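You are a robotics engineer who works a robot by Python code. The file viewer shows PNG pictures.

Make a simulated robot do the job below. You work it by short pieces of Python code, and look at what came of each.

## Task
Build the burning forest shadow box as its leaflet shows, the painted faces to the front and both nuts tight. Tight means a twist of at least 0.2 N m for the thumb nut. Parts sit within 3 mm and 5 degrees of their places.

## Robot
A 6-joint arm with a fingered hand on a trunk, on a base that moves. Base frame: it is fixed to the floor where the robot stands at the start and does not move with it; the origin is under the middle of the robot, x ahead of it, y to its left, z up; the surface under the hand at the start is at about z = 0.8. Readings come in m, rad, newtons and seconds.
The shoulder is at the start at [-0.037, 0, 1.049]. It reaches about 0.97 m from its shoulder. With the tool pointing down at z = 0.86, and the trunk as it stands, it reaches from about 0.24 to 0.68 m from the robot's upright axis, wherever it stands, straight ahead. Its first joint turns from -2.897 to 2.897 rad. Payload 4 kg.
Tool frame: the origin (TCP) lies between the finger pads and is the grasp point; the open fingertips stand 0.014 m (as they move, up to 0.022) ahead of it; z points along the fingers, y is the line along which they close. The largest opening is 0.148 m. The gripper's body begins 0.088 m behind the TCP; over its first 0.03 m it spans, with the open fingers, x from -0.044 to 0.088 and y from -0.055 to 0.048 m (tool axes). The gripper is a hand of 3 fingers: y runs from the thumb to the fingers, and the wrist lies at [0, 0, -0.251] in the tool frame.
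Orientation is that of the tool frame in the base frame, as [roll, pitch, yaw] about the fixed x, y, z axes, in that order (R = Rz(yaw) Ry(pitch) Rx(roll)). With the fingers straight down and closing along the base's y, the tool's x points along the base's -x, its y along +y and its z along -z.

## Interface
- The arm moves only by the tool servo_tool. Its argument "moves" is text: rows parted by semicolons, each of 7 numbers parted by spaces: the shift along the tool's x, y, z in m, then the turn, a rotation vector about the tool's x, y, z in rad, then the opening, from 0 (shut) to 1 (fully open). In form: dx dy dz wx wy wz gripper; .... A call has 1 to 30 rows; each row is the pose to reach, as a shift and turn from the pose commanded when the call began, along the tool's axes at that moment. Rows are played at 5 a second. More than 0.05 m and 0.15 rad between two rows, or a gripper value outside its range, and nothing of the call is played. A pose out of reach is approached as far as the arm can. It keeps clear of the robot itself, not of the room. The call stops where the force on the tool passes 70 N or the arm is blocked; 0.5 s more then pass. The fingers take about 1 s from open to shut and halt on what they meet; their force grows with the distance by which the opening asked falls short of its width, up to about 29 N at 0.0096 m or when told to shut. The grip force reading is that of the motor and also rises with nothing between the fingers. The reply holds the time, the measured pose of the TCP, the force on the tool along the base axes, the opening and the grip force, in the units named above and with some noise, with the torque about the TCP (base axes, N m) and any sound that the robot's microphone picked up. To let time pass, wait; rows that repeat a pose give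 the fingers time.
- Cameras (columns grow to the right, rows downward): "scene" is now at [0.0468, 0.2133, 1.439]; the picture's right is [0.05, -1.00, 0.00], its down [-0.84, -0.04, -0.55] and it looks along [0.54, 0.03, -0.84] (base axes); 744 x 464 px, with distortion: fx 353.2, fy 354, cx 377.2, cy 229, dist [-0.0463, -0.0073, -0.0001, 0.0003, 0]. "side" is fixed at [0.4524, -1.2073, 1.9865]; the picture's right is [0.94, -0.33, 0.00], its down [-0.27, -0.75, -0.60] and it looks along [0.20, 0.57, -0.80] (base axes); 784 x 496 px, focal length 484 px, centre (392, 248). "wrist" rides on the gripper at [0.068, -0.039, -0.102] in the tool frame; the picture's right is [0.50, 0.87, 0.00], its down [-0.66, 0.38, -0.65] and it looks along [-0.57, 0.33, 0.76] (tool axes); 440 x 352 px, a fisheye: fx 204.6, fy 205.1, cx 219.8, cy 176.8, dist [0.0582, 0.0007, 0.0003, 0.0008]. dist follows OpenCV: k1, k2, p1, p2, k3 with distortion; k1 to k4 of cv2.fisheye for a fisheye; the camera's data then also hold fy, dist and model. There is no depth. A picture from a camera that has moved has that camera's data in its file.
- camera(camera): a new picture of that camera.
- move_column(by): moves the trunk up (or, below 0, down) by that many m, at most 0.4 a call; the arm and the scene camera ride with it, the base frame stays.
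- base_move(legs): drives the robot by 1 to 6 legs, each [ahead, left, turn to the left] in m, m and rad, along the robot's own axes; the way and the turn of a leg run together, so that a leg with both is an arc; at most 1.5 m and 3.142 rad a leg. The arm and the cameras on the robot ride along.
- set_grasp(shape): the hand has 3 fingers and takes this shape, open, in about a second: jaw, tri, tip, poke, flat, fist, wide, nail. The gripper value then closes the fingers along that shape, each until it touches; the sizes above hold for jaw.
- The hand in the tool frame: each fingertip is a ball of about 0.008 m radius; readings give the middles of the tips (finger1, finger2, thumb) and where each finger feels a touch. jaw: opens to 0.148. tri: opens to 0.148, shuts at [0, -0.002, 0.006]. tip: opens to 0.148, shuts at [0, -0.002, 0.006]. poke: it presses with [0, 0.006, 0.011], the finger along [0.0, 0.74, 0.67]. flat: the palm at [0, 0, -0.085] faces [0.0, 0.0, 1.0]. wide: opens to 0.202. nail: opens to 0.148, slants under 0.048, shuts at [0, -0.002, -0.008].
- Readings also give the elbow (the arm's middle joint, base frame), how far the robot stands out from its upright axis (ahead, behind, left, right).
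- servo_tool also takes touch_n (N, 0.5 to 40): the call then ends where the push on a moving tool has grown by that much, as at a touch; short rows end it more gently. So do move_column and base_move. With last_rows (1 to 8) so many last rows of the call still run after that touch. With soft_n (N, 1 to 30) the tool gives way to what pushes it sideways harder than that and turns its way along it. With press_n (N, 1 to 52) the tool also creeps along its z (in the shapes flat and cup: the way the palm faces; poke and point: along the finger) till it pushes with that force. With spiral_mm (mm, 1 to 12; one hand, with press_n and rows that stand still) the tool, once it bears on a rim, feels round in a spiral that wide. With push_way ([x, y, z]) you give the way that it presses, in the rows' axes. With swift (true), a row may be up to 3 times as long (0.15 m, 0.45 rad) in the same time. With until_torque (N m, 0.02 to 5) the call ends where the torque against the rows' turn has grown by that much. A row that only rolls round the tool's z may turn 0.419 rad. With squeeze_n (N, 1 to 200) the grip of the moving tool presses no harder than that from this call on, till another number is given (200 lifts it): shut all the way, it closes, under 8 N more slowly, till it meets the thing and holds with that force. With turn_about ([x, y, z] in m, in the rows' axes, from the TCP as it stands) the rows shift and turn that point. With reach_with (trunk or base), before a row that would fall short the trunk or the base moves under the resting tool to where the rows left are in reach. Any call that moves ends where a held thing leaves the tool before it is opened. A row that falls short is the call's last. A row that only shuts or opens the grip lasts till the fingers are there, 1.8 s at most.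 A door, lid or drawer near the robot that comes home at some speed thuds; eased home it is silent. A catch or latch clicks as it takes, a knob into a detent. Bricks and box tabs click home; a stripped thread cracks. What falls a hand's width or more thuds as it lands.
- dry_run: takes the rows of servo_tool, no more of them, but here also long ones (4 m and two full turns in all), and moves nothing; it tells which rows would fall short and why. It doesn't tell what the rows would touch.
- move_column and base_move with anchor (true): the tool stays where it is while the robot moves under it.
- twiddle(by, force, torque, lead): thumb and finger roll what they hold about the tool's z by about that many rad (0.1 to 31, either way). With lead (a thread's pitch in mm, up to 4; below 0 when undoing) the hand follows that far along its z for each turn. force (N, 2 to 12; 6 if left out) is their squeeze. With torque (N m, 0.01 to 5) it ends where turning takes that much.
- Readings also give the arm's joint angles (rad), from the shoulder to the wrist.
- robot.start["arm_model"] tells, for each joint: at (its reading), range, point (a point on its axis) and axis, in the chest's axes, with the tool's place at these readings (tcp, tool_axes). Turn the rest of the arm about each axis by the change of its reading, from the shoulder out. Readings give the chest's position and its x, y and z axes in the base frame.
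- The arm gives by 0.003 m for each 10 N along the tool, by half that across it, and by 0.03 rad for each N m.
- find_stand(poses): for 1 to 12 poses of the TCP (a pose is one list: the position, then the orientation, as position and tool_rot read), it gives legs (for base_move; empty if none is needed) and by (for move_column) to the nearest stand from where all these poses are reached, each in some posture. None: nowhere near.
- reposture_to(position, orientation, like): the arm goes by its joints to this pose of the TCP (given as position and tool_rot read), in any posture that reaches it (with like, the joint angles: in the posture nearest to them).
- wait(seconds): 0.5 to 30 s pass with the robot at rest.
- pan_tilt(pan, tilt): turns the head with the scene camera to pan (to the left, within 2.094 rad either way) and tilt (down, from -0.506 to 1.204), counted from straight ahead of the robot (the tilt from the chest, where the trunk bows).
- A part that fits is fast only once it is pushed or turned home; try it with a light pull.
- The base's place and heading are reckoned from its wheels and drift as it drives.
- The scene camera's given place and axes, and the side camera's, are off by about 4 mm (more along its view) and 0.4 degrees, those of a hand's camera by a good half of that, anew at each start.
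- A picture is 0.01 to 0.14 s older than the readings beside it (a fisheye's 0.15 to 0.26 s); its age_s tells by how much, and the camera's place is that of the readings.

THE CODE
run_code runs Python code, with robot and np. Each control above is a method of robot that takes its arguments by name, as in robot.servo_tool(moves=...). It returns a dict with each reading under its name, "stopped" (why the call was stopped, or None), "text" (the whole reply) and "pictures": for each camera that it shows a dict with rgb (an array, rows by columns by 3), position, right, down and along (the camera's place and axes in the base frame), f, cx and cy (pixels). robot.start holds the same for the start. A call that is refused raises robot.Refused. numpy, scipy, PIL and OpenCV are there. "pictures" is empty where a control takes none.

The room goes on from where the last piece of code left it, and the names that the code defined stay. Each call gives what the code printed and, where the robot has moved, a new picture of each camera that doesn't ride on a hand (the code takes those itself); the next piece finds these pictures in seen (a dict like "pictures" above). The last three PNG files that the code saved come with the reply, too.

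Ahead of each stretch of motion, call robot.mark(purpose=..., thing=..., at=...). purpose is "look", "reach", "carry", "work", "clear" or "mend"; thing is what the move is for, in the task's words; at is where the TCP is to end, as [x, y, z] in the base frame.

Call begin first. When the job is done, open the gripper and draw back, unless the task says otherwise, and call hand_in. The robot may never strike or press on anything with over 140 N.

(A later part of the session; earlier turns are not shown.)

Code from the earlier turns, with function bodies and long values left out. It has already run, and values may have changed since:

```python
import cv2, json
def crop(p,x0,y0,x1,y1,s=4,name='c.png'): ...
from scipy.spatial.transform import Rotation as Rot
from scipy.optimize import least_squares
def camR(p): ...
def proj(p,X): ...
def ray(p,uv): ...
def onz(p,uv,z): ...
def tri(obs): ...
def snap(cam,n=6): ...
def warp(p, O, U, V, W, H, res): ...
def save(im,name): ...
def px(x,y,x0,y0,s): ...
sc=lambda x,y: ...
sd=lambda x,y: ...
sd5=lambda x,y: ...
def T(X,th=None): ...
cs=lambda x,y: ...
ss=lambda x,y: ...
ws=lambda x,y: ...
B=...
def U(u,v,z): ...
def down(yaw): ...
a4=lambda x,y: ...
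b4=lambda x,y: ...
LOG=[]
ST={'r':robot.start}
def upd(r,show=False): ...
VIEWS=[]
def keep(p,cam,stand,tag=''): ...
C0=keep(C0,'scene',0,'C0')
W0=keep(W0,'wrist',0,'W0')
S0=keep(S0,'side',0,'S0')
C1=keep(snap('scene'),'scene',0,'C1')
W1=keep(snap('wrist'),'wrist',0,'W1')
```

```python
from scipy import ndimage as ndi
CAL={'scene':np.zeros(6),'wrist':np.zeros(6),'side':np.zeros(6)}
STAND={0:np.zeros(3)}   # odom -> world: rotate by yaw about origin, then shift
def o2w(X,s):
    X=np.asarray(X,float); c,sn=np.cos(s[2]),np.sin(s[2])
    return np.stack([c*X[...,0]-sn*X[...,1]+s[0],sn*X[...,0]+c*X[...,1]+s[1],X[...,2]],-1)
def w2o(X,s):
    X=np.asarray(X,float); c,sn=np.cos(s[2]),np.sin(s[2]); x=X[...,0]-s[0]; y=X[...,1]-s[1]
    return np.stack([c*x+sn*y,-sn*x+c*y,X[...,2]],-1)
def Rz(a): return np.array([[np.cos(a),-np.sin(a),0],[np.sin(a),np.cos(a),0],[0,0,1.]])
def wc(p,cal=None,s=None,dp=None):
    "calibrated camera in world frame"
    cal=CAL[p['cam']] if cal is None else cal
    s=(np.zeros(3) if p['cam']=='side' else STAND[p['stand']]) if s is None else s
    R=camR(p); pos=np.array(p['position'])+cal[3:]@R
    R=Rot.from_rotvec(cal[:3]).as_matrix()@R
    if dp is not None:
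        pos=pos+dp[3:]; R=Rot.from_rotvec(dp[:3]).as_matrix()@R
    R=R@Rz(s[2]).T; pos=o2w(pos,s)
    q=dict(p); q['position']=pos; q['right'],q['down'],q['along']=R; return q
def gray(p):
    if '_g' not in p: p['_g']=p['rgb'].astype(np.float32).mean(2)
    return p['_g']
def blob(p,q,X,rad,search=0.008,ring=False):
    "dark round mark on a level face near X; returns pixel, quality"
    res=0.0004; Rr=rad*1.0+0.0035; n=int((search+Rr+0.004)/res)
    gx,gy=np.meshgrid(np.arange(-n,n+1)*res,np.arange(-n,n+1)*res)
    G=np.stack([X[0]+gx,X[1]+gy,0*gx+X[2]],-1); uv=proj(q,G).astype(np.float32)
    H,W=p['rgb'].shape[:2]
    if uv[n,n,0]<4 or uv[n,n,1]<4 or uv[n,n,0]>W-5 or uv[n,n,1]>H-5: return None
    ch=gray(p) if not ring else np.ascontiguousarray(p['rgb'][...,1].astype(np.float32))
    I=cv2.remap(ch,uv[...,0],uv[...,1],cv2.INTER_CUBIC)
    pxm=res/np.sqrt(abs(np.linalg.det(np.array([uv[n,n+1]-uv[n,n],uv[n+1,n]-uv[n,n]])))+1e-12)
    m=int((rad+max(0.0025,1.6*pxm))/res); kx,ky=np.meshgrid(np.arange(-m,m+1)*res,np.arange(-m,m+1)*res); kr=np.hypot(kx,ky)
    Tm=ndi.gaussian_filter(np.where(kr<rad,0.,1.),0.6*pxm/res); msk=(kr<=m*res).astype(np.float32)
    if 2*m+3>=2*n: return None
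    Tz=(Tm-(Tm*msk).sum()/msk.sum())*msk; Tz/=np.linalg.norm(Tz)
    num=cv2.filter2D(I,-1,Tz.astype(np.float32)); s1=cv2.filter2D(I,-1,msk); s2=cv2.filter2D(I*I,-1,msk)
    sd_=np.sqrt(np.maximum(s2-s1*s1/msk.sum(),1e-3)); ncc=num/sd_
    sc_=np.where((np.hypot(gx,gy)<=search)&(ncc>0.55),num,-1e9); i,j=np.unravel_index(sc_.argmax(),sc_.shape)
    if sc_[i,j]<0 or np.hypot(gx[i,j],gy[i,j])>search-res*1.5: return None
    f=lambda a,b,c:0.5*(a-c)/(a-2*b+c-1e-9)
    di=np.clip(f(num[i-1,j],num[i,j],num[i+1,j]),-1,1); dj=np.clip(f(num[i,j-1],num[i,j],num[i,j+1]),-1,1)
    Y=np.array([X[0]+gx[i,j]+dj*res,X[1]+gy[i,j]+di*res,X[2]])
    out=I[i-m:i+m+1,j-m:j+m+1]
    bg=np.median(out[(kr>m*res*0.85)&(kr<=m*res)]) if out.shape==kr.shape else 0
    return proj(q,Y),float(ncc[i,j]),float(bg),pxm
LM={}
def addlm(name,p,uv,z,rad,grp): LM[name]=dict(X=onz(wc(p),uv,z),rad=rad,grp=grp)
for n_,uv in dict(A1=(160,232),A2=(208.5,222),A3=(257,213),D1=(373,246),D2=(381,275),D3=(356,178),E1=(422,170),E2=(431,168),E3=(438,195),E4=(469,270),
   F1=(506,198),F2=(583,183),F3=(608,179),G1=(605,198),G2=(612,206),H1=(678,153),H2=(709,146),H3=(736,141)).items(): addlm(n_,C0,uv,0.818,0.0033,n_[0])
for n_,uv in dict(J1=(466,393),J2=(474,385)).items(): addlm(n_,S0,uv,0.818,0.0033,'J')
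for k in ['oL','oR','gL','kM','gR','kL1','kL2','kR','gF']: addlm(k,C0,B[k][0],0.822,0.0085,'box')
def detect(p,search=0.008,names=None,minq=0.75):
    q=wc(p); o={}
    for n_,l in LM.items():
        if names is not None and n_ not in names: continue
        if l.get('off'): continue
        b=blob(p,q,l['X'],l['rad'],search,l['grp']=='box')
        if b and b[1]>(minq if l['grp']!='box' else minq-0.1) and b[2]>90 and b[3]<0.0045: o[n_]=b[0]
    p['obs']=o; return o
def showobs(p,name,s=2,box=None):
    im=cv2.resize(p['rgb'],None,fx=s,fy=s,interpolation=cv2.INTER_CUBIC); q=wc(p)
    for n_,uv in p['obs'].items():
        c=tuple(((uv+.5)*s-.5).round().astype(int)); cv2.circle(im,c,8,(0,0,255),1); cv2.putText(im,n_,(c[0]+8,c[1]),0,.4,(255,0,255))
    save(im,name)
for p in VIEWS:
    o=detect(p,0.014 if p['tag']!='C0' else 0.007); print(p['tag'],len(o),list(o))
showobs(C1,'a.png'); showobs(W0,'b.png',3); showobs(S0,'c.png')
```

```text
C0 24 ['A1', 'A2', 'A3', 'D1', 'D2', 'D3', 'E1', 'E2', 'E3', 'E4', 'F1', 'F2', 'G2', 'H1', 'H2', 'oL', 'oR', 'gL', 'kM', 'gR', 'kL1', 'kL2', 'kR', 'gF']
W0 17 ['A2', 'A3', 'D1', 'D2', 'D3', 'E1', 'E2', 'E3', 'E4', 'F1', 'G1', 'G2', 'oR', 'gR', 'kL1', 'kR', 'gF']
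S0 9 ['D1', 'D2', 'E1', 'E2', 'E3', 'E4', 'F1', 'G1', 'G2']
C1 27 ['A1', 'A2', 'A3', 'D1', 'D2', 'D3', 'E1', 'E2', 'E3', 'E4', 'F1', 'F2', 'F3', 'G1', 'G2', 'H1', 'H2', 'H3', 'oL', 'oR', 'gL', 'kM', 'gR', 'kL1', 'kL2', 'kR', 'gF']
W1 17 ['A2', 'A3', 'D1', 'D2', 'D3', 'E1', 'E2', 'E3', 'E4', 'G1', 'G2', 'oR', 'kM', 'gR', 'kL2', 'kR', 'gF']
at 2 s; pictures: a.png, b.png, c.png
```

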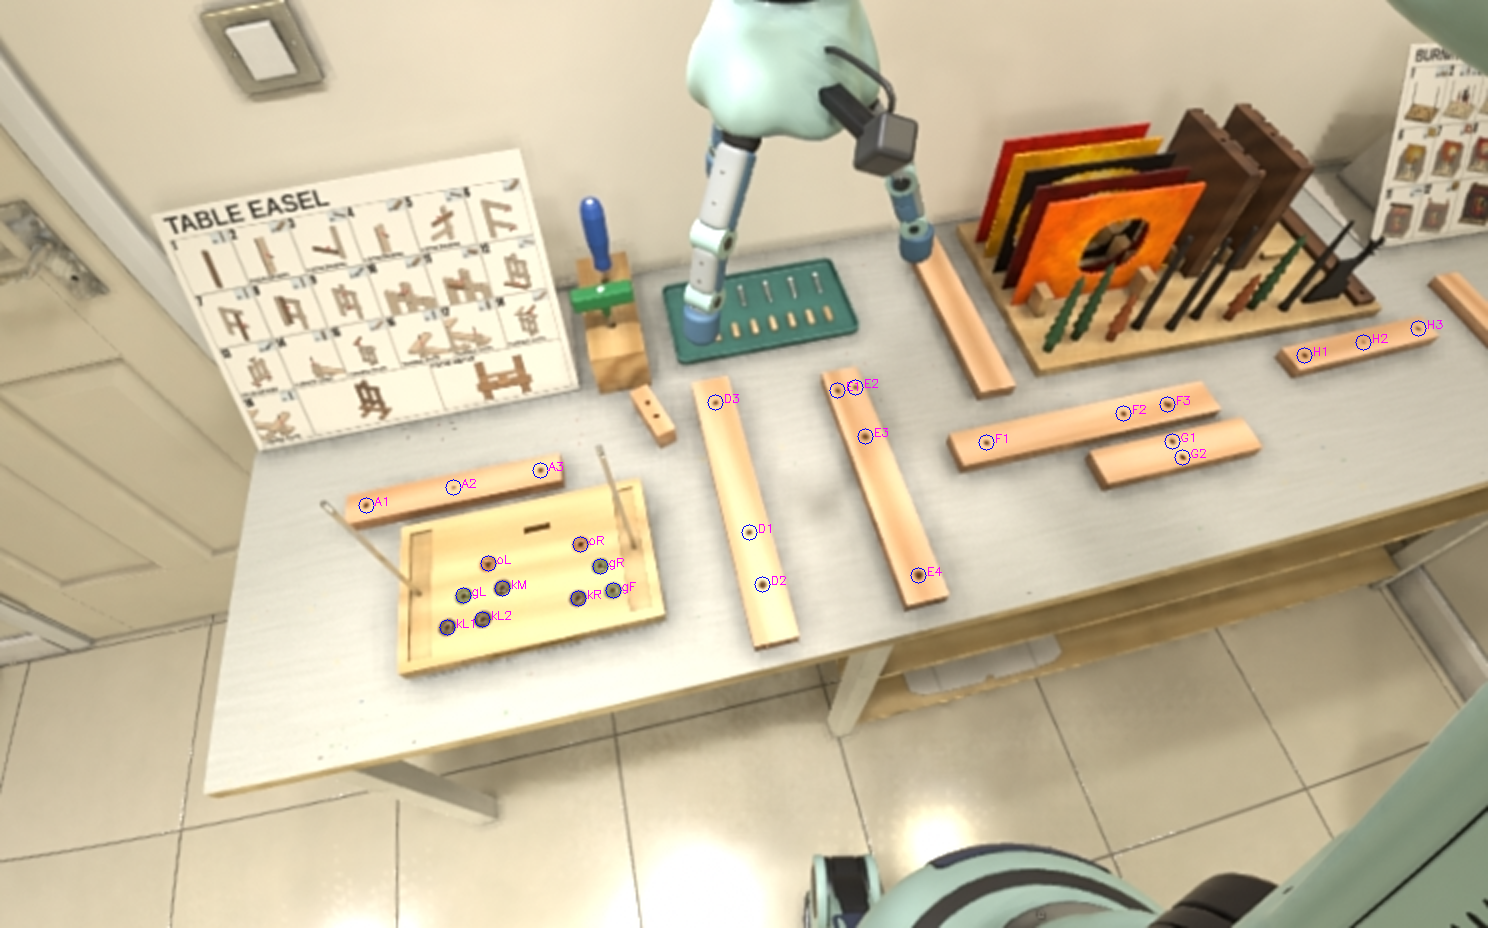

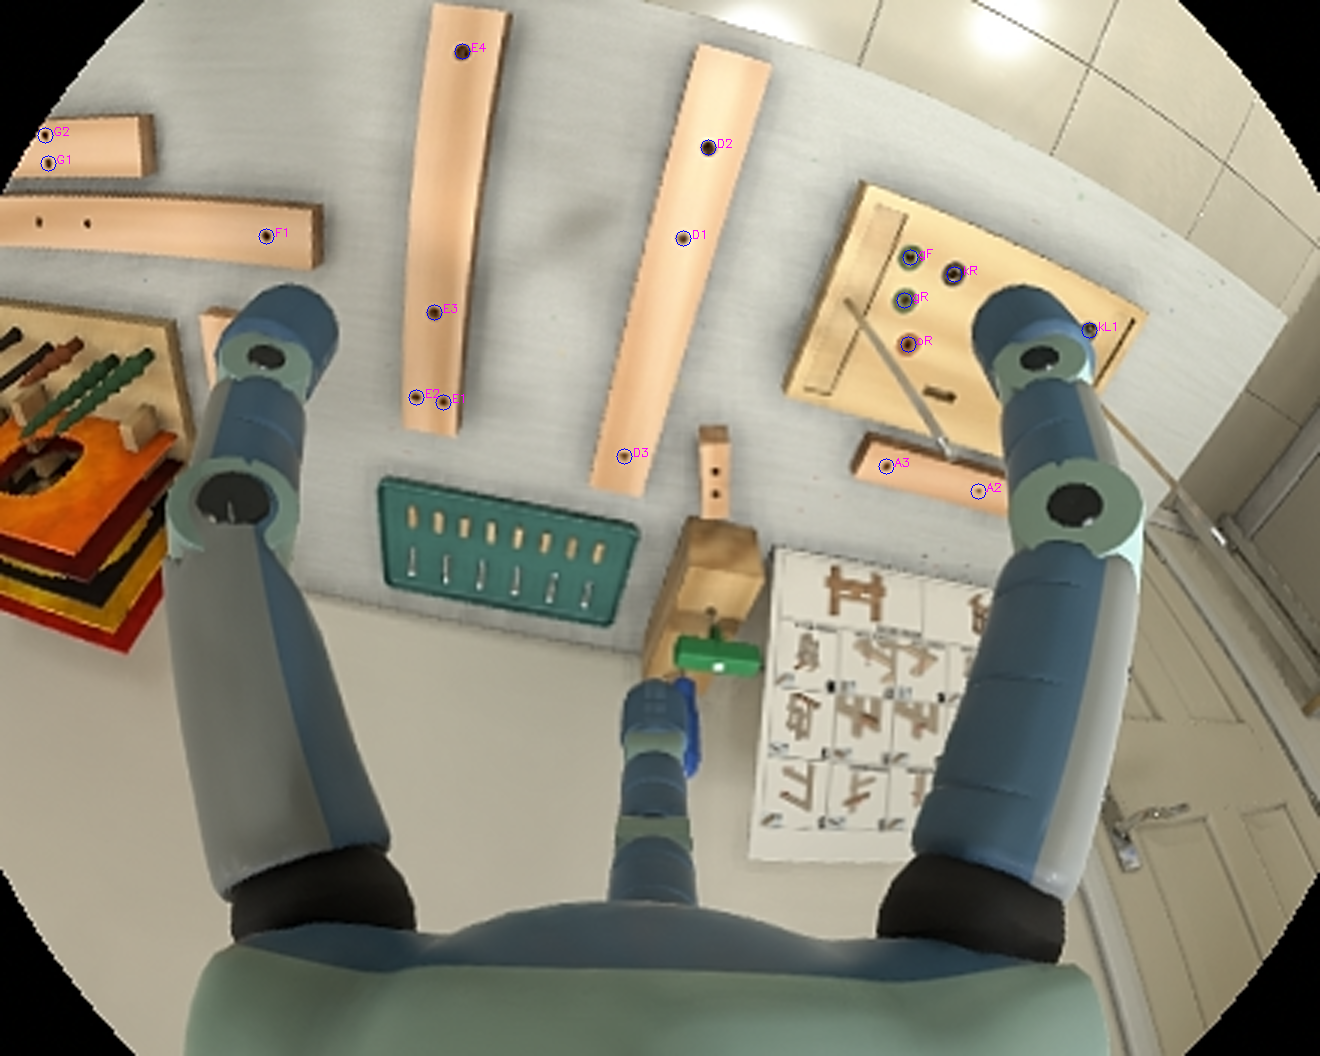

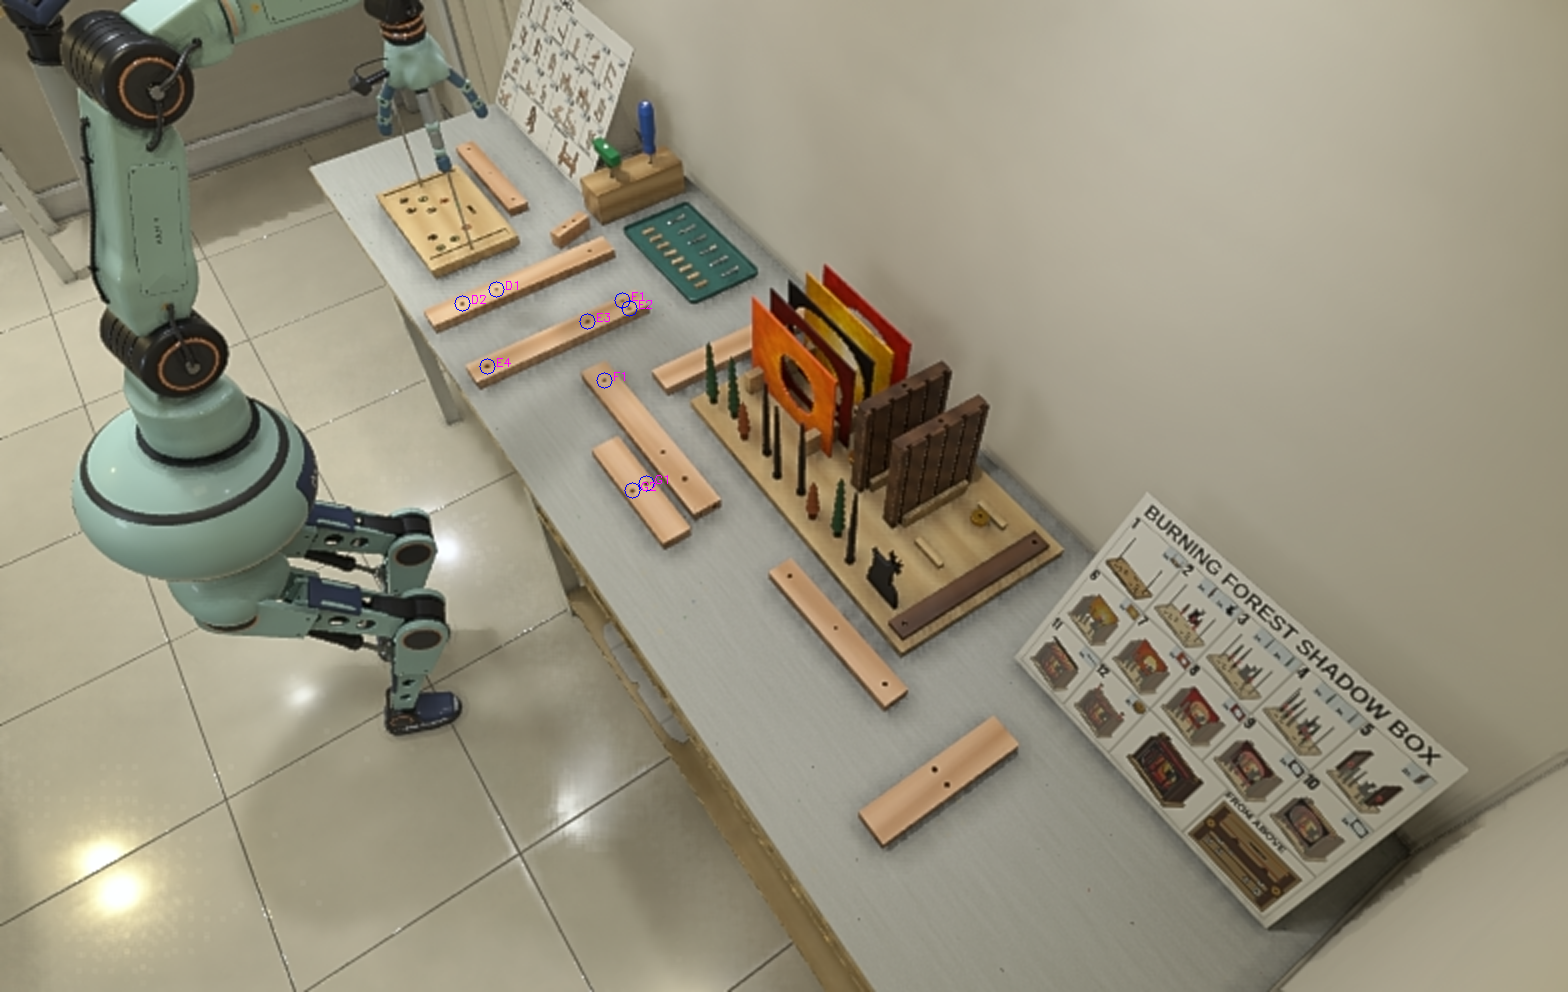

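```python
from scipy.sparse import lil_matrix
EXTRA=[]  # functions (cal)->residuals
def BA(views=None,verbose=True,vsig=(0.0004,0.0003)):
    views=[p for p in (VIEWS if views is None else views) if len(p.get('obs',{}))>0]
    names=list(LM); grps=sorted({LM[n]['grp'] for n in names}); stands=sorted({p['stand'] for p in views if p['stand']!=0})
    x0=[CAL[c] for c in('scene','wrist','side')]+[LM[n]['X'][:2] for n in names]+[[np.mean([LM[n]['X'][2] for n in names if LM[n]['grp']==g])] for g in grps]+[STAND[s] for s in stands]+[np.zeros(6) for p in views]
    x0=np.concatenate(x0); iL=18; iG=iL+2*len(names); iS=iG+len(grps); iV=iS+3*len(stands)
    gi=np.array([grps.index(LM[n]['grp']) for n in names]); ci={'scene':0,'wrist':6,'side':12}
    idx=[[names.index(n) for n in p['obs']] for p in views]; uvs=[np.array(list(p['obs'].values())) for p in views]
    pri=np.array([.005]*3+[.004]*3+[.003]*3+[.0023]*3+[.005]*3+[.004]*3); vs=np.array([vsig[0]]*3+[vsig[1]]*3)
    def vres(x,k,X):
        p=views[k]; s=np.zeros(3) if(p['stand']==0 or p['cam']=='side') else x[iS+3*stands.index(p['stand']):][:3]
        q=wc(p,x[ci[p['cam']]:][:6],s,x[iV+6*k:][:6]); return (proj(q,X[idx[k]])-uvs[k])
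    def getX(x): return np.c_[x[iL:iG].reshape(-1,2),x[iG:iS][gi]]
    def f(x):
        X=getX(x); R=[]
        for k in range(len(views)):
            e=vres(x,k,X)/0.2; n=np.linalg.norm(e,axis=1,keepdims=True)+1e-9
            R.append((e*np.sqrt(np.log1p(n*n/4)*4)/n).ravel())
        R+= [x[:18]/pri,(x[iL:iS]-x0[iL:iS])/0.03,(x[iS:iV]-x0[iS:iV])/0.1,(x[iV:].reshape(-1,6)/vs).ravel()]
        R+=[g({c:x[ci[c]:][:6] for c in ci},dict(zip(names,X))) for g in EXTRA]
        return np.concatenate(R)
    m=len(f(x0)); Sp=lil_matrix((m,len(x0)),dtype=int); r=0
    for k,p in enumerate(views):
        for j in idx[k]:
            cols=list(range(ci[p['cam']],ci[p['cam']]+6))+[iL+2*j,iL+2*j+1,iG+gi[j]]+list(range(iV+6*k,iV+6*k+6))
            if p['stand']!=0: cols+=list(range(iS+3*stands.index(p['stand']),iS+3*stands.index(p['stand'])+3))
            for c in cols: Sp[r,c]=1; Sp[r+1,c]=1
            r+=2
    for j in range(len(x0)): Sp[r+j,j]=1
    Sp[r+len(x0):,:18]=1; Sp[r+len(x0):,iG:iS]=1
    from scipy.optimize._numdiff import approx_derivative, group_columns
    Sp=Sp.tocsr(); gr=group_columns(Sp); x=x0.copy()
    for it in range(12):
        r0=f(x); J=approx_derivative(f,x,method='2-point',abs_step=1e-6,sparsity=(Sp,gr),f0=r0); H=(J.T@J).toarray(); dx=-np.linalg.solve(H,J.T@r0)
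        a=1.
        while a>0.01 and (f(x+a*dx)**2).sum()>(r0**2).sum(): a/=2
        x=x+a*dx
        if abs(a*dx).max()<1e-5: break
    sd_=np.sqrt(np.diag(np.linalg.inv(H))); X=getX(x)
    for c in ci: CAL[c]=x[ci[c]:][:6].copy()
    for n,Y in zip(names,X): LM[n]['X']=Y
    for k,s in enumerate(stands): STAND[s]=x[iS+3*k:][:3].copy()
    for k,p in enumerate(views): p['dp']=x[iV+6*k:][:6].copy(); p['res']=vres(x,k,X)
    if verbose:
        for c in ci: print(c,(CAL[c]*1000).round(1),'+-',(sd_[ci[c]:][:6]*1000).round(1))
        print('z',{g:round(x[iG+i],4) for i,g in enumerate(grps)},'+-',sd_[iG].round(4))
        for k,p in list(enumerate(views))[-(8 if verbose is True else verbose):]:
            n=np.linalg.norm(p['res'],axis=1); print(p['tag'],len(n),'med %.2f max %.2f'%(np.median(n),n.max()),list(p['obs'])[n.argmax()],(p['dp']*1000).round(1))
LM['K1']=dict(X=onz(wc(W0),(238.3,156.7),0.825),rad=0.0033,grp='K'); LM['K2']=dict(X=onz(wc(W0),(238.3,164.2),0.825),rad=0.0033,grp='K')
W0['obs'].pop('kL1'); W0['obs'].update(K1=np.array([238.3,156.7]),K2=np.array([238.3,164.2])); C0['obs'].update(K1=np.array([318.,185]),K2=np.array([313.5,177.5]))
BA()
for it in range(2):
    for p in VIEWS: detect(p,0.007)
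    W0['obs'].pop('kL1',None)
    BA(verbose=it==1)
for n,l in LM.items(): print(n,l['X'],T(l['X']))
```

```text
scene [ 4.   5.3 -5.8 -0.3 -2.3  2.2] +- [2.1 2.3 2.1 2.2 2.2 2. ]
wrist [ 6.4  5.7  3.4  0.  -1.1 -0.3] +- [2.2 2.1 2.  1.8 1.9 1.9]
side [-0.3  2.8  4.1  1.4  0.5 -2.7] +- [2.2 2.2 2.6 3.4 3.4 3.5]
z {'A': np.float64(0.8199), 'D': np.float64(0.8192), 'E': np.float64(0.8195), 'F': np.float64(0.8198), 'G': np.float64(0.8197), 'H': np.float64(0.8204), 'J': np.float64(0.818), 'K': np.float64(0.8051), 'box': np.float64(0.8263)} +- 0.003
C0 26 med 0.04 max 0.27 E3 [-0.   0.  -0.1  0.1 -0.1  0.1]
W0 18 med 0.15 max 0.66 K2 [-0.5 -0.3 -0.1 -0.8 -0.   0.1]
S0 9 med 0.08 max 0.22 D1 [-0.  0.  0.  0. -0.  0.]
C1 27 med 0.04 max 0.16 kL2 [ 0.   0.   0.  -0.   0.1 -0.1]
W1 17 med 0.10 max 0.23 D2 [ 0.7  0.4  0.1  0.8  0.  -0.1]
scene [ 3.5  6.7 -6.1 -0.4 -1.7  2. ] +- [2.1 1.9 1.9 2.1 2.2 2. ]
wrist [ 6.1  5.2  2.8  0.8 -0.8  0.2] +- [2.1 1.8 1.8 1.8 1.9 1.9]
side [-0.3  2.8  4.3  0.9 -0.3 -2.4] +- [2.1 2.1 2.5 3.4 3.3 3.5]
z {'A': np.float64(0.8195), 'D': np.float64(0.819), 'E': np.float64(0.8193), 'F': np.float64(0.8195), 'G': np.float64(0.8192), 'H': np.float64(0.8205), 'J': np.float64(0.818), 'K': np.float64(0.8295), 'box': np.float64(0.826)} +- 0.0029
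C0 27 med 0.05 max 0.27 E3 [-0.   0.  -0.1  0.  -0.   0.1]
W0 20 med 0.10 max 0.26 E3 [-0.6 -0.3 -0.  -0.9  0.   0.1]
S0 14 med 0.07 max 0.19 D1 [-0.  0.  0.  0. -0.  0.]
C1 27 med 0.05 max 0.15 kL2 [ 0.1  0.   0.1 -0.   0.  -0.1]
W1 22 med 0.10 max 0.19 D2 [ 0.7  0.4  0.1  0.9 -0.  -0.1]
A1 [0.4232 0.7011 0.8195] [0.5937 0.564  0.8195]
A2 [0.452  0.6009 0.8195] [0.595  0.4597 0.8195]
A3 [0.4804 0.5003 0.8195] [0.5958 0.3552 0.8195]
D1 [0.4075 0.244  0.819 ] [0.4575 0.1274 0.819 ]
D2 [0.3444 0.226  0.819 ] [0.3919 0.1268 0.819 ]
D3 [0.5904 0.296  0.819 ] [0.6477 0.1291 0.819 ]
E1 [0.616  0.139  0.8193] [ 0.6309 -0.029   0.8193]
E2 [0.6226 0.1158 0.8193] [ 0.6311 -0.0532  0.8193]
E3 [0.5449 0.1064 0.8193] [ 0.5537 -0.0417  0.8193]
E4 [0.362  0.0547 0.8193] [ 0.3636 -0.0431  0.8193]
F1 [ 0.5414 -0.043   0.8195] [ 0.5107 -0.1848  0.8195]
F2 [ 0.5937 -0.2258  0.8195] [ 0.5127 -0.375   0.8195]
F3 [ 0.6112 -0.2883  0.8195] [ 0.5131 -0.4399  0.8195]
G1 [ 0.5533 -0.2783  0.8192] [ 0.4598 -0.4148  0.8192]
G2 [ 0.53   -0.2847  0.8192] [ 0.4357 -0.4149  0.8192]
H1 [ 0.7049 -0.5082  0.8205] [ 0.5452 -0.6768  0.8205]
H2 [ 0.7362 -0.6088  0.8205] [ 0.5487 -0.782   0.8205]
H3 [ 0.7677 -0.7088  0.8205] [ 0.5526 -0.8868  0.8205]
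J1 [ 0.7704 -0.8569  0.818 ] [ 0.5159 -1.0303  0.818 ]
J2 [ 0.7977 -0.845   0.818 ] [ 0.5455 -1.0261  0.818 ]
oL [0.3526 0.5312 0.826 ] [0.4807 0.4189 0.826 ]
oR [0.3814 0.4319 0.826 ] [0.4822 0.3155 0.826 ]
gL [0.314 0.549 0.826] [0.4482 0.4463 0.826 ]
kM [0.3254 0.5089 0.826 ] [0.4485 0.4045 0.826 ]
gR [0.3555 0.4056 0.826 ] [0.4502 0.297  0.826 ]
kL1 [0.2784 0.5573 0.826 ] [0.416  0.4637 0.826 ]
kL2 [0.2887 0.521  0.826 ] [0.4164 0.4259 0.826 ]
kR [0.3173 0.4236 0.826 ] [0.4181 0.3244 0.826 ]
gF [0.3279 0.3873 0.826 ] [0.4188 0.2866 0.826 ]
K1 [0.5589 0.3673 0.8295] [0.6362 0.2062 0.8295]
K2 [0.5792 0.3807 0.8295] [0.6593 0.2137 0.8295]
at 2 s; pictures: none, as the robot has not moved
```

```python
def Rof(r): return Rot.from_euler('xyz',r['tool_rot']).as_matrix()
# nominal wrist mount from start
Rt=Rof(robot.start); print('mountR',camR(W0)@Rt, (W0['position']-np.array(robot.start['position']))@Rt)
Rt1=Rof(LOG[0]); print(camR(W1)@Rt1,(W1['position']-np.array(LOG[0]['position']))@Rt1)
cpos=np.array([0.068,-0.0392,-0.102]); al=np.array([-0.5668,0.3272,0.7561]); rt=np.array([0.5,0.8660,0]); MR=np.array([rt,np.cross(al,rt),al])
def toolcam(p):
    q=dict(p); q['position']=cpos; q['right'],q['down'],q['along']=MR; return wc(q,s=np.zeros(3))
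q=toolcam(W0)
for nm,uv in {'PIP':(77.7,165.8),'DIP':(88.5,118.5),'MCP':(110,300)}.items():
    d=ray(q,uv)
    for xx in((0.008,0.010) if nm!='MCP' else (0,0.008)):
        t=(xx-q['position'][0])/d[0]; print(nm,q['position']+t*d)
print(proj(q,np.array(robot.start['fingertips'])))
crop(C1,330,0,480,185,6,'a.png'); crop(S0,170,0,255,95,10,'b.png')
```

```text
mountR [[ 0.4994  0.8664 -0.0005]
 [-0.6549  0.3772 -0.6548]
 [-0.5671  0.3273  0.7558]] [ 0.0676 -0.0395 -0.1009]
[[ 0.4997  0.8662 -0.0007]
 [-0.6549  0.3773 -0.6548]
 [-0.5669  0.3277  0.7558]] [ 0.0668 -0.0383 -0.0993]
PIP [ 0.008  -0.0644 -0.05  ]
PIP [ 0.01   -0.0636 -0.0517]
DIP [ 0.008  -0.0758 -0.021 ]
DIP [ 0.01   -0.0745 -0.0237]
MCP [ 0.     -0.037  -0.0881]
MCP [ 0.008  -0.0372 -0.0897]
[[339.3796 105.1985]
 [219.317  230.7257]
 [ 99.414  104.8072]]
at 2 s; pictures: a.png, b.png
```

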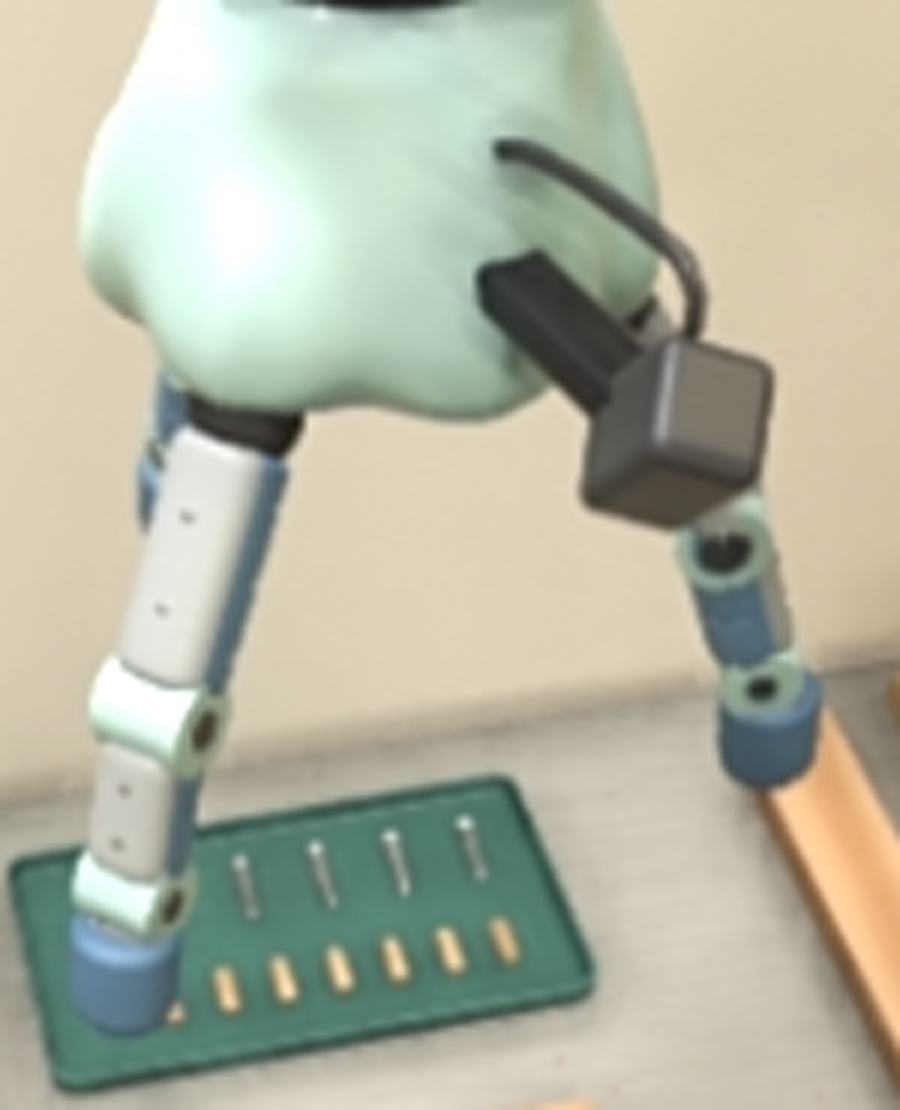

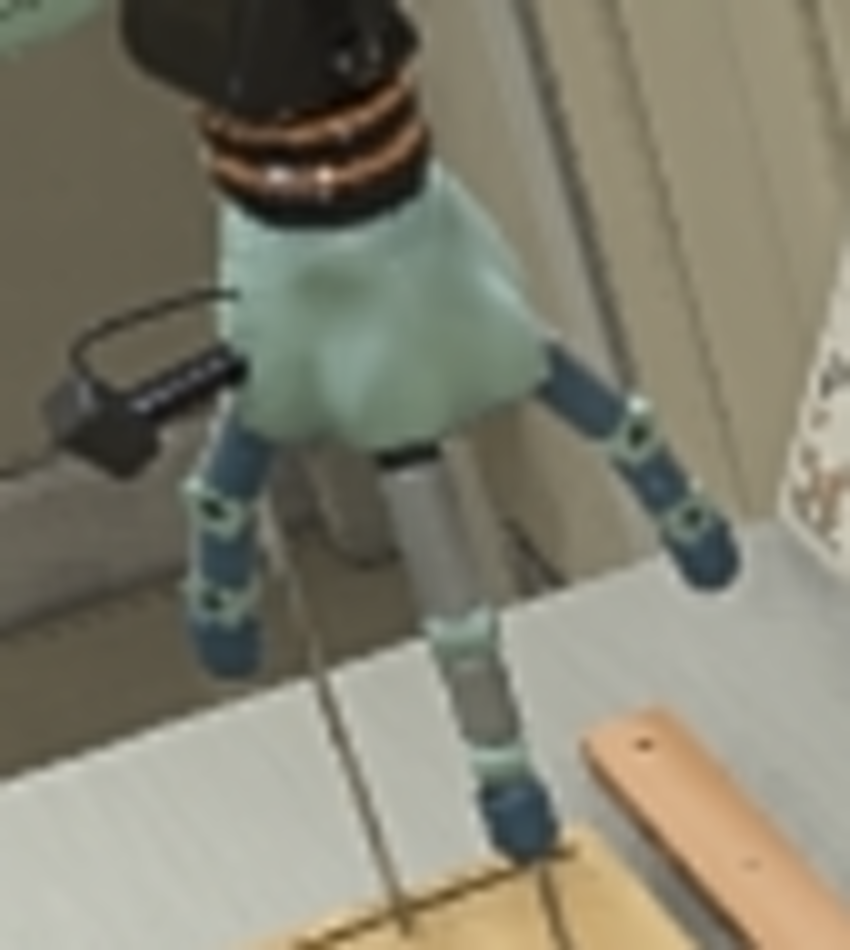

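```python
TH=0.277
CUR={'s':0}
def rob_w():
    x,y,h=ST['r']['robot x, y, heading']; s=STAND[CUR['s']]
    return o2w([x,y,0],s),h+s[2]
def drive(u,v,hd=None):
    hd=TH if hd is None else hd
    p,h=rob_w(); d=Rz(-h)@(U(u,v,0)-p); th=hd-h
    if abs(th)>1e-4:
        V=np.array([[np.sin(th),-(1-np.cos(th))],[1-np.cos(th),np.sin(th)]])/th; d=np.linalg.solve(V,d[:2])
    r=upd(robot.base_move(legs=[[float(d[0]),float(d[1]),float(th)]]))
    n=max(STAND)+1; STAND[n]=STAND[CUR['s']].copy(); CUR['s']=n
    print('drive',np.round(d[:2],3),round(th,3),'stopped',r['stopped'],r['robot x, y, heading'],'clock',r['clock'])
    return r
def look(cam,tag='',n=4):
    return keep(snap(cam,n),cam,CUR['s'],tag or cam[0].upper()+str(len(VIEWS)))
def fitstand(ps,searches=(0.03,0.008,0.004)):
    k=CUR['s']
    for se in searches:
        for p in ps: detect(p,se)
        def f(s): return np.concatenate([(proj(wc(p,s=s),np.array([LM[n]['X'] for n in p['obs']]))-np.array(list(p['obs'].values()))).ravel() for p in ps if p['obs']])
        o=least_squares(f,STAND[k],loss='cauchy',f_scale=0.5 if se<0.01 else 1.5,x_scale=0.01); STAND[k]=o.x
    e=np.linalg.norm(o.fun.reshape(-1,2),axis=1); pw,h=rob_w()
    print('stand',k,STAND[k],'n',len(e),'med %.2f max %.2f'%(np.median(e),e.max()),'robot uv',T(pw)[:2],'hd %.4f'%(h-TH))
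robot.mark(purpose='reach',thing='deer',at=[float(a) for a in U(0.557,-0.113,1.254)])
r=drive(0.17,-0.33); print(r['text'])
C2=look('scene'); W2=look('wrist'); fitstand([C2,W2])
showobs(C2,'a.png'); showobs(W2,'b.png',3)
```

```text
drive [ 0.215 -0.302] 0.28 stopped stopped in leg 1: the robot was blocked (the scanner: something stands in the base's way); the commanded pose is now the measured one [0.1472, -0.1824, 0.178] clock 8.6
clock: 8.6
position: [0.4873, 0.1038, 1.2552]
tool_rot: [-3.141, 0.003, -2.964]
wrist_force: [0.9, 0.2, -0.6]
wrist_torque: [0.0, 0.0, -0.02]
opening: 0.1478
grip_force: 0.0
shape: jaw
fingertips: [[0.0711, 0.0409, 0.0063], [-0.0709, 0.0404, 0.006], [0.0002, -0.0826, 0.0059]]
joint angles: [-0.534, 0.108, 0.0, 1.497, -0.054, 1.445, -1.031]
elbow: [0.221, -0.1211, 1.5076]
trunk travel left (down, up): [-0.297, 0.019]
robot x, y, heading: [0.1472, -0.1824, 0.178]
stands out: [0.472, 0.26, 0.331, 0.26]
chest position: [0.098, -0.1848, 1.1523]
chest axes: [[0.9789, 0.1764, -0.1028], [-0.1774, 0.9841, 0.0], [0.1011, 0.0182, 0.9947]]
head pan, tilt: [0.045, 0.995]
stops so far: 1
stopped in leg 1: the robot was blocked (the scanner: something stands in the base's way); the commanded pose is now the measured one
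stand 1 [ 0.0035 -0.0032 -0.0001] n 39 med 0.26 max 1.34 robot uv [ 0.0942 -0.2197] hd -0.0991
at 9 s; pictures: scene, side, a.png, b.png
```

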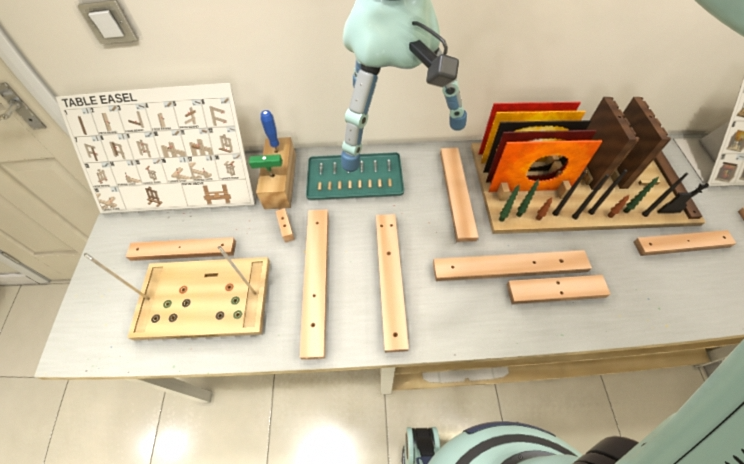

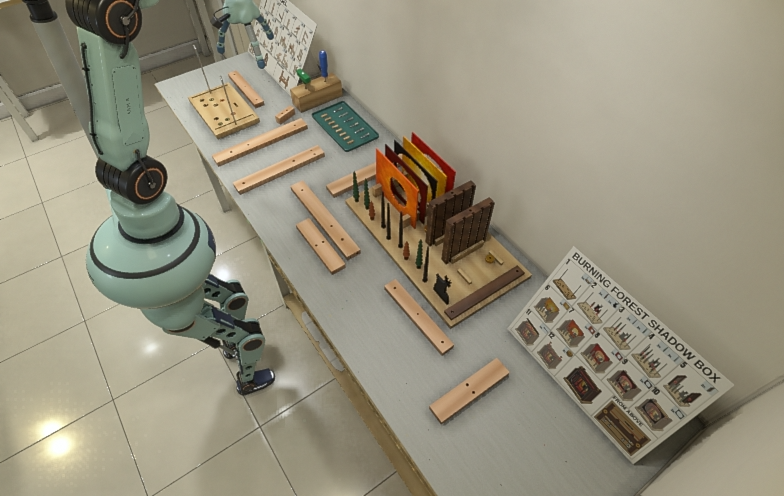

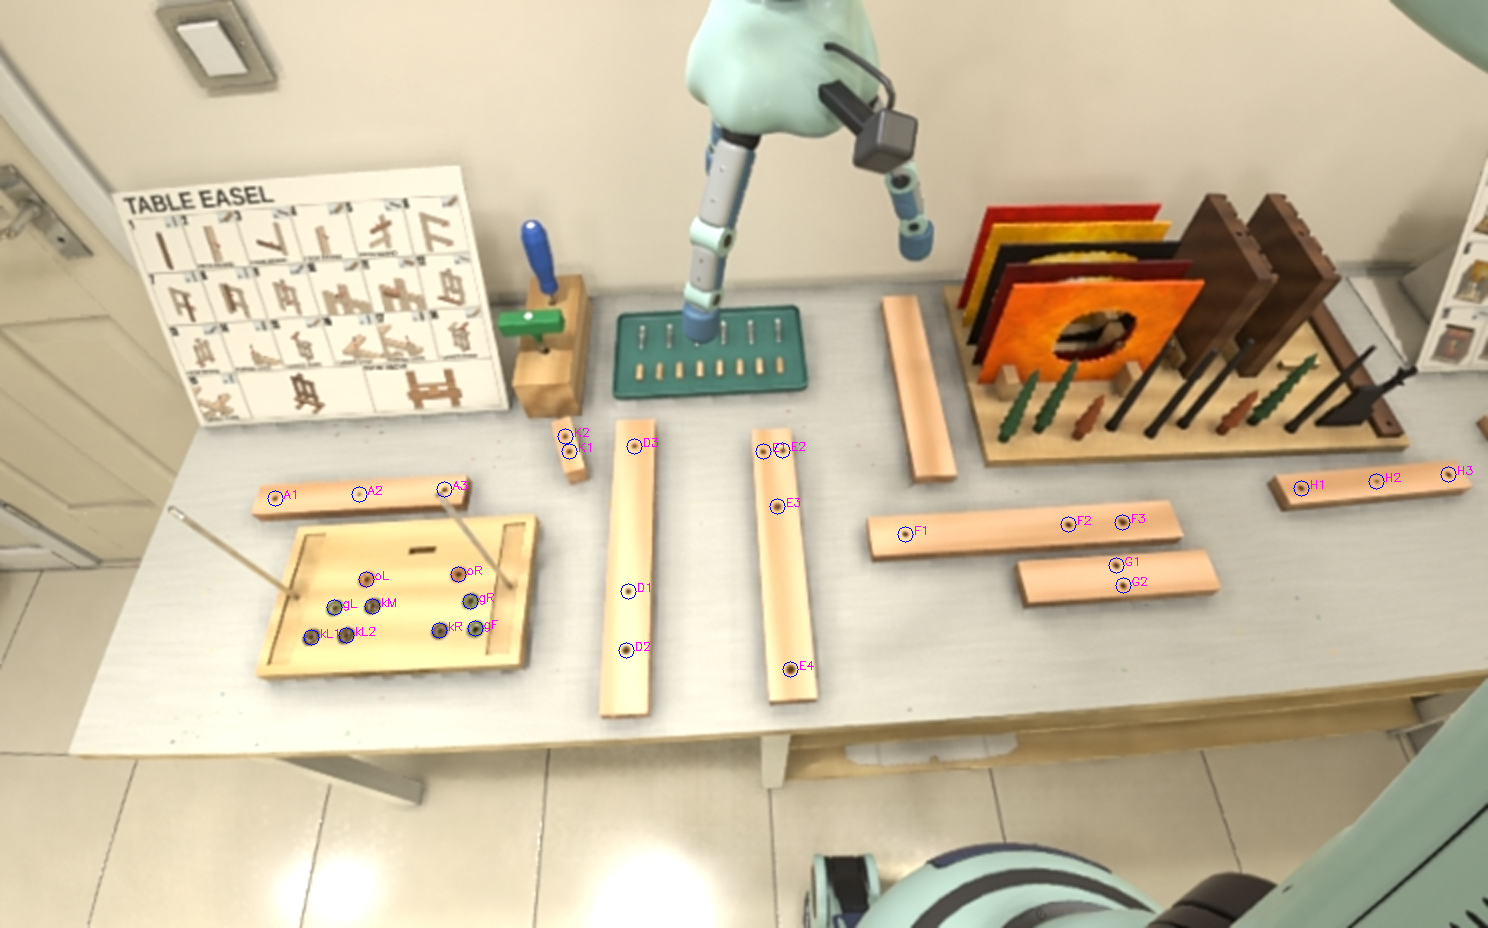

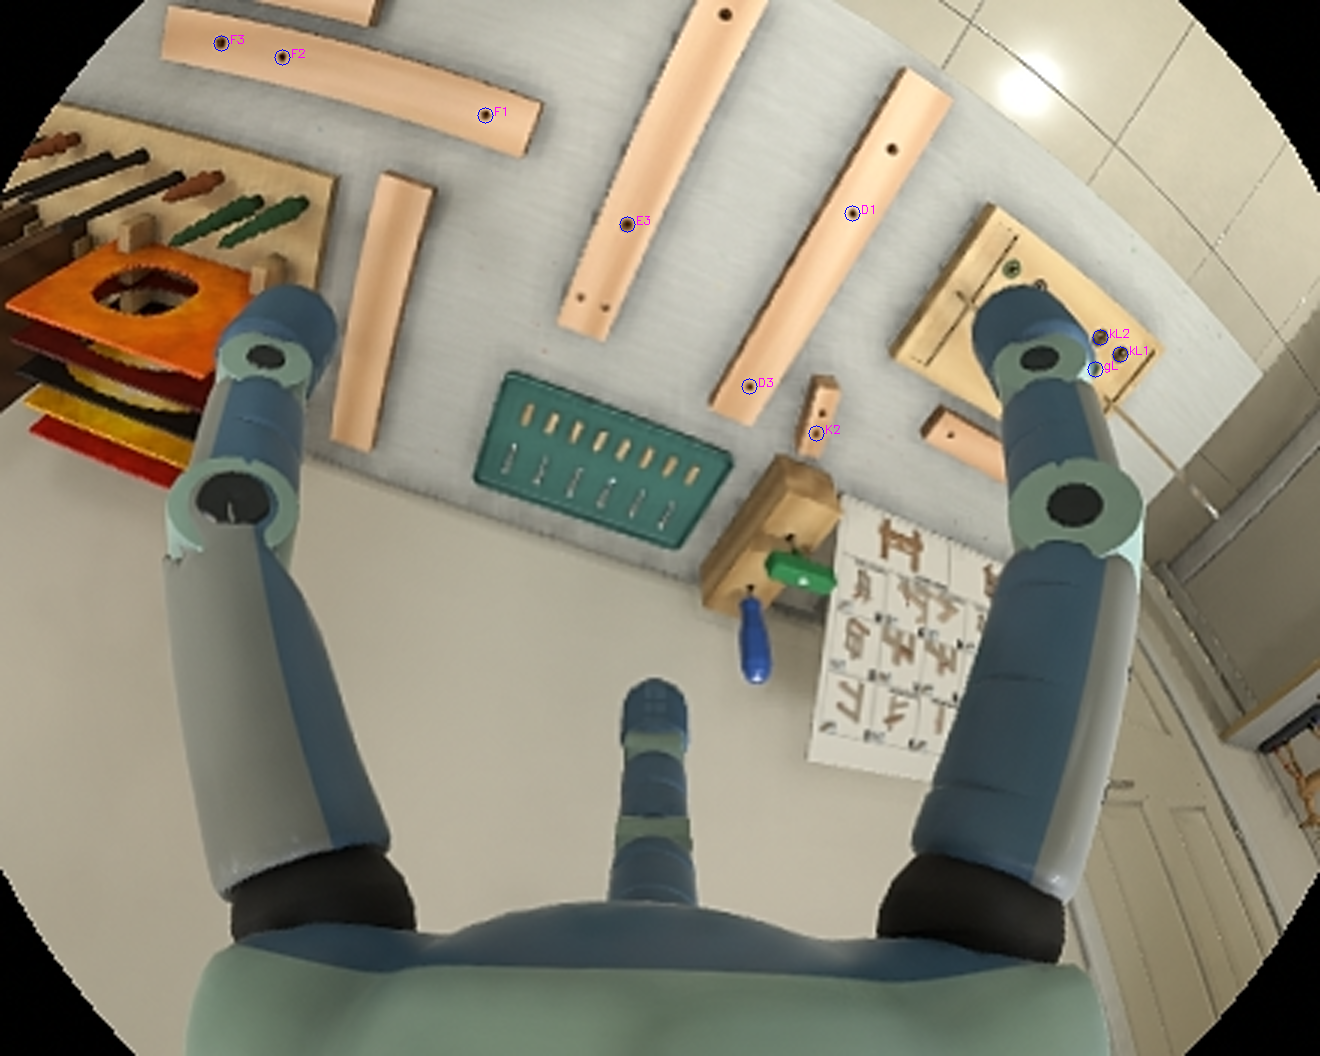

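```python
for p in (C2,W2): detect(p,0.007)
BA(verbose=False)
for p in VIEWS:
    detect(p,0.005)
W0['obs'].pop('kL1',None)
BA(); print(STAND)
crop(C2,470,90,720,240,6,'a.png'); crop(W2,0,30,125,170,8,'b.png')
```

```text
scene [ 4.7  7.1 -5.9 -0.2 -2.6  2. ] +- [1.6 1.6 1.9 2.  2.1 2. ]
wrist [ 4.5  3.9  2.3  0.6 -0.7 -0.2] +- [1.9 1.7 1.7 1.8 1.9 1.9]
side [-0.5  2.7  4.6 -0.2 -0.2 -1.6] +- [2.1 2.1 2.4 3.2 3.3 3.3]
z {'A': np.float64(0.8195), 'D': np.float64(0.819), 'E': np.float64(0.8194), 'F': np.float64(0.8194), 'G': np.float64(0.8192), 'H': np.float64(0.8201), 'J': np.float64(0.818), 'K': np.float64(0.8291), 'box': np.float64(0.8263)} +- 0.0027
C0 29 med 0.06 max 0.26 E3 [ 0.3  0.  -0.1 -0.3 -0.1 -0. ]
W0 20 med 0.13 max 0.25 E3 [-0.4 -0.2 -0.  -0.7  0.1  0. ]
S0 14 med 0.07 max 0.23 D1 [-0.  0.  0. -0. -0.  0.]
C1 29 med 0.07 max 0.19 kL2 [ 0.4  0.   0.1 -0.3 -0.  -0.2]
W1 22 med 0.13 max 0.27 D2 [ 1.   0.5  0.1  1.2  0.  -0.2]
S5 29 med 0.10 max 0.19 A1 [-0.7 -0.  -0.   0.5  0.2  0.2]
W6 16 med 0.14 max 0.73 gL [-0.5 -0.2 -0.  -0.5 -0.2  0.1]
{0: array([0., 0., 0.]), 1: array([ 0.0019, -0.0035, -0.0002])}
at 9 s; pictures: a.png, b.png
```

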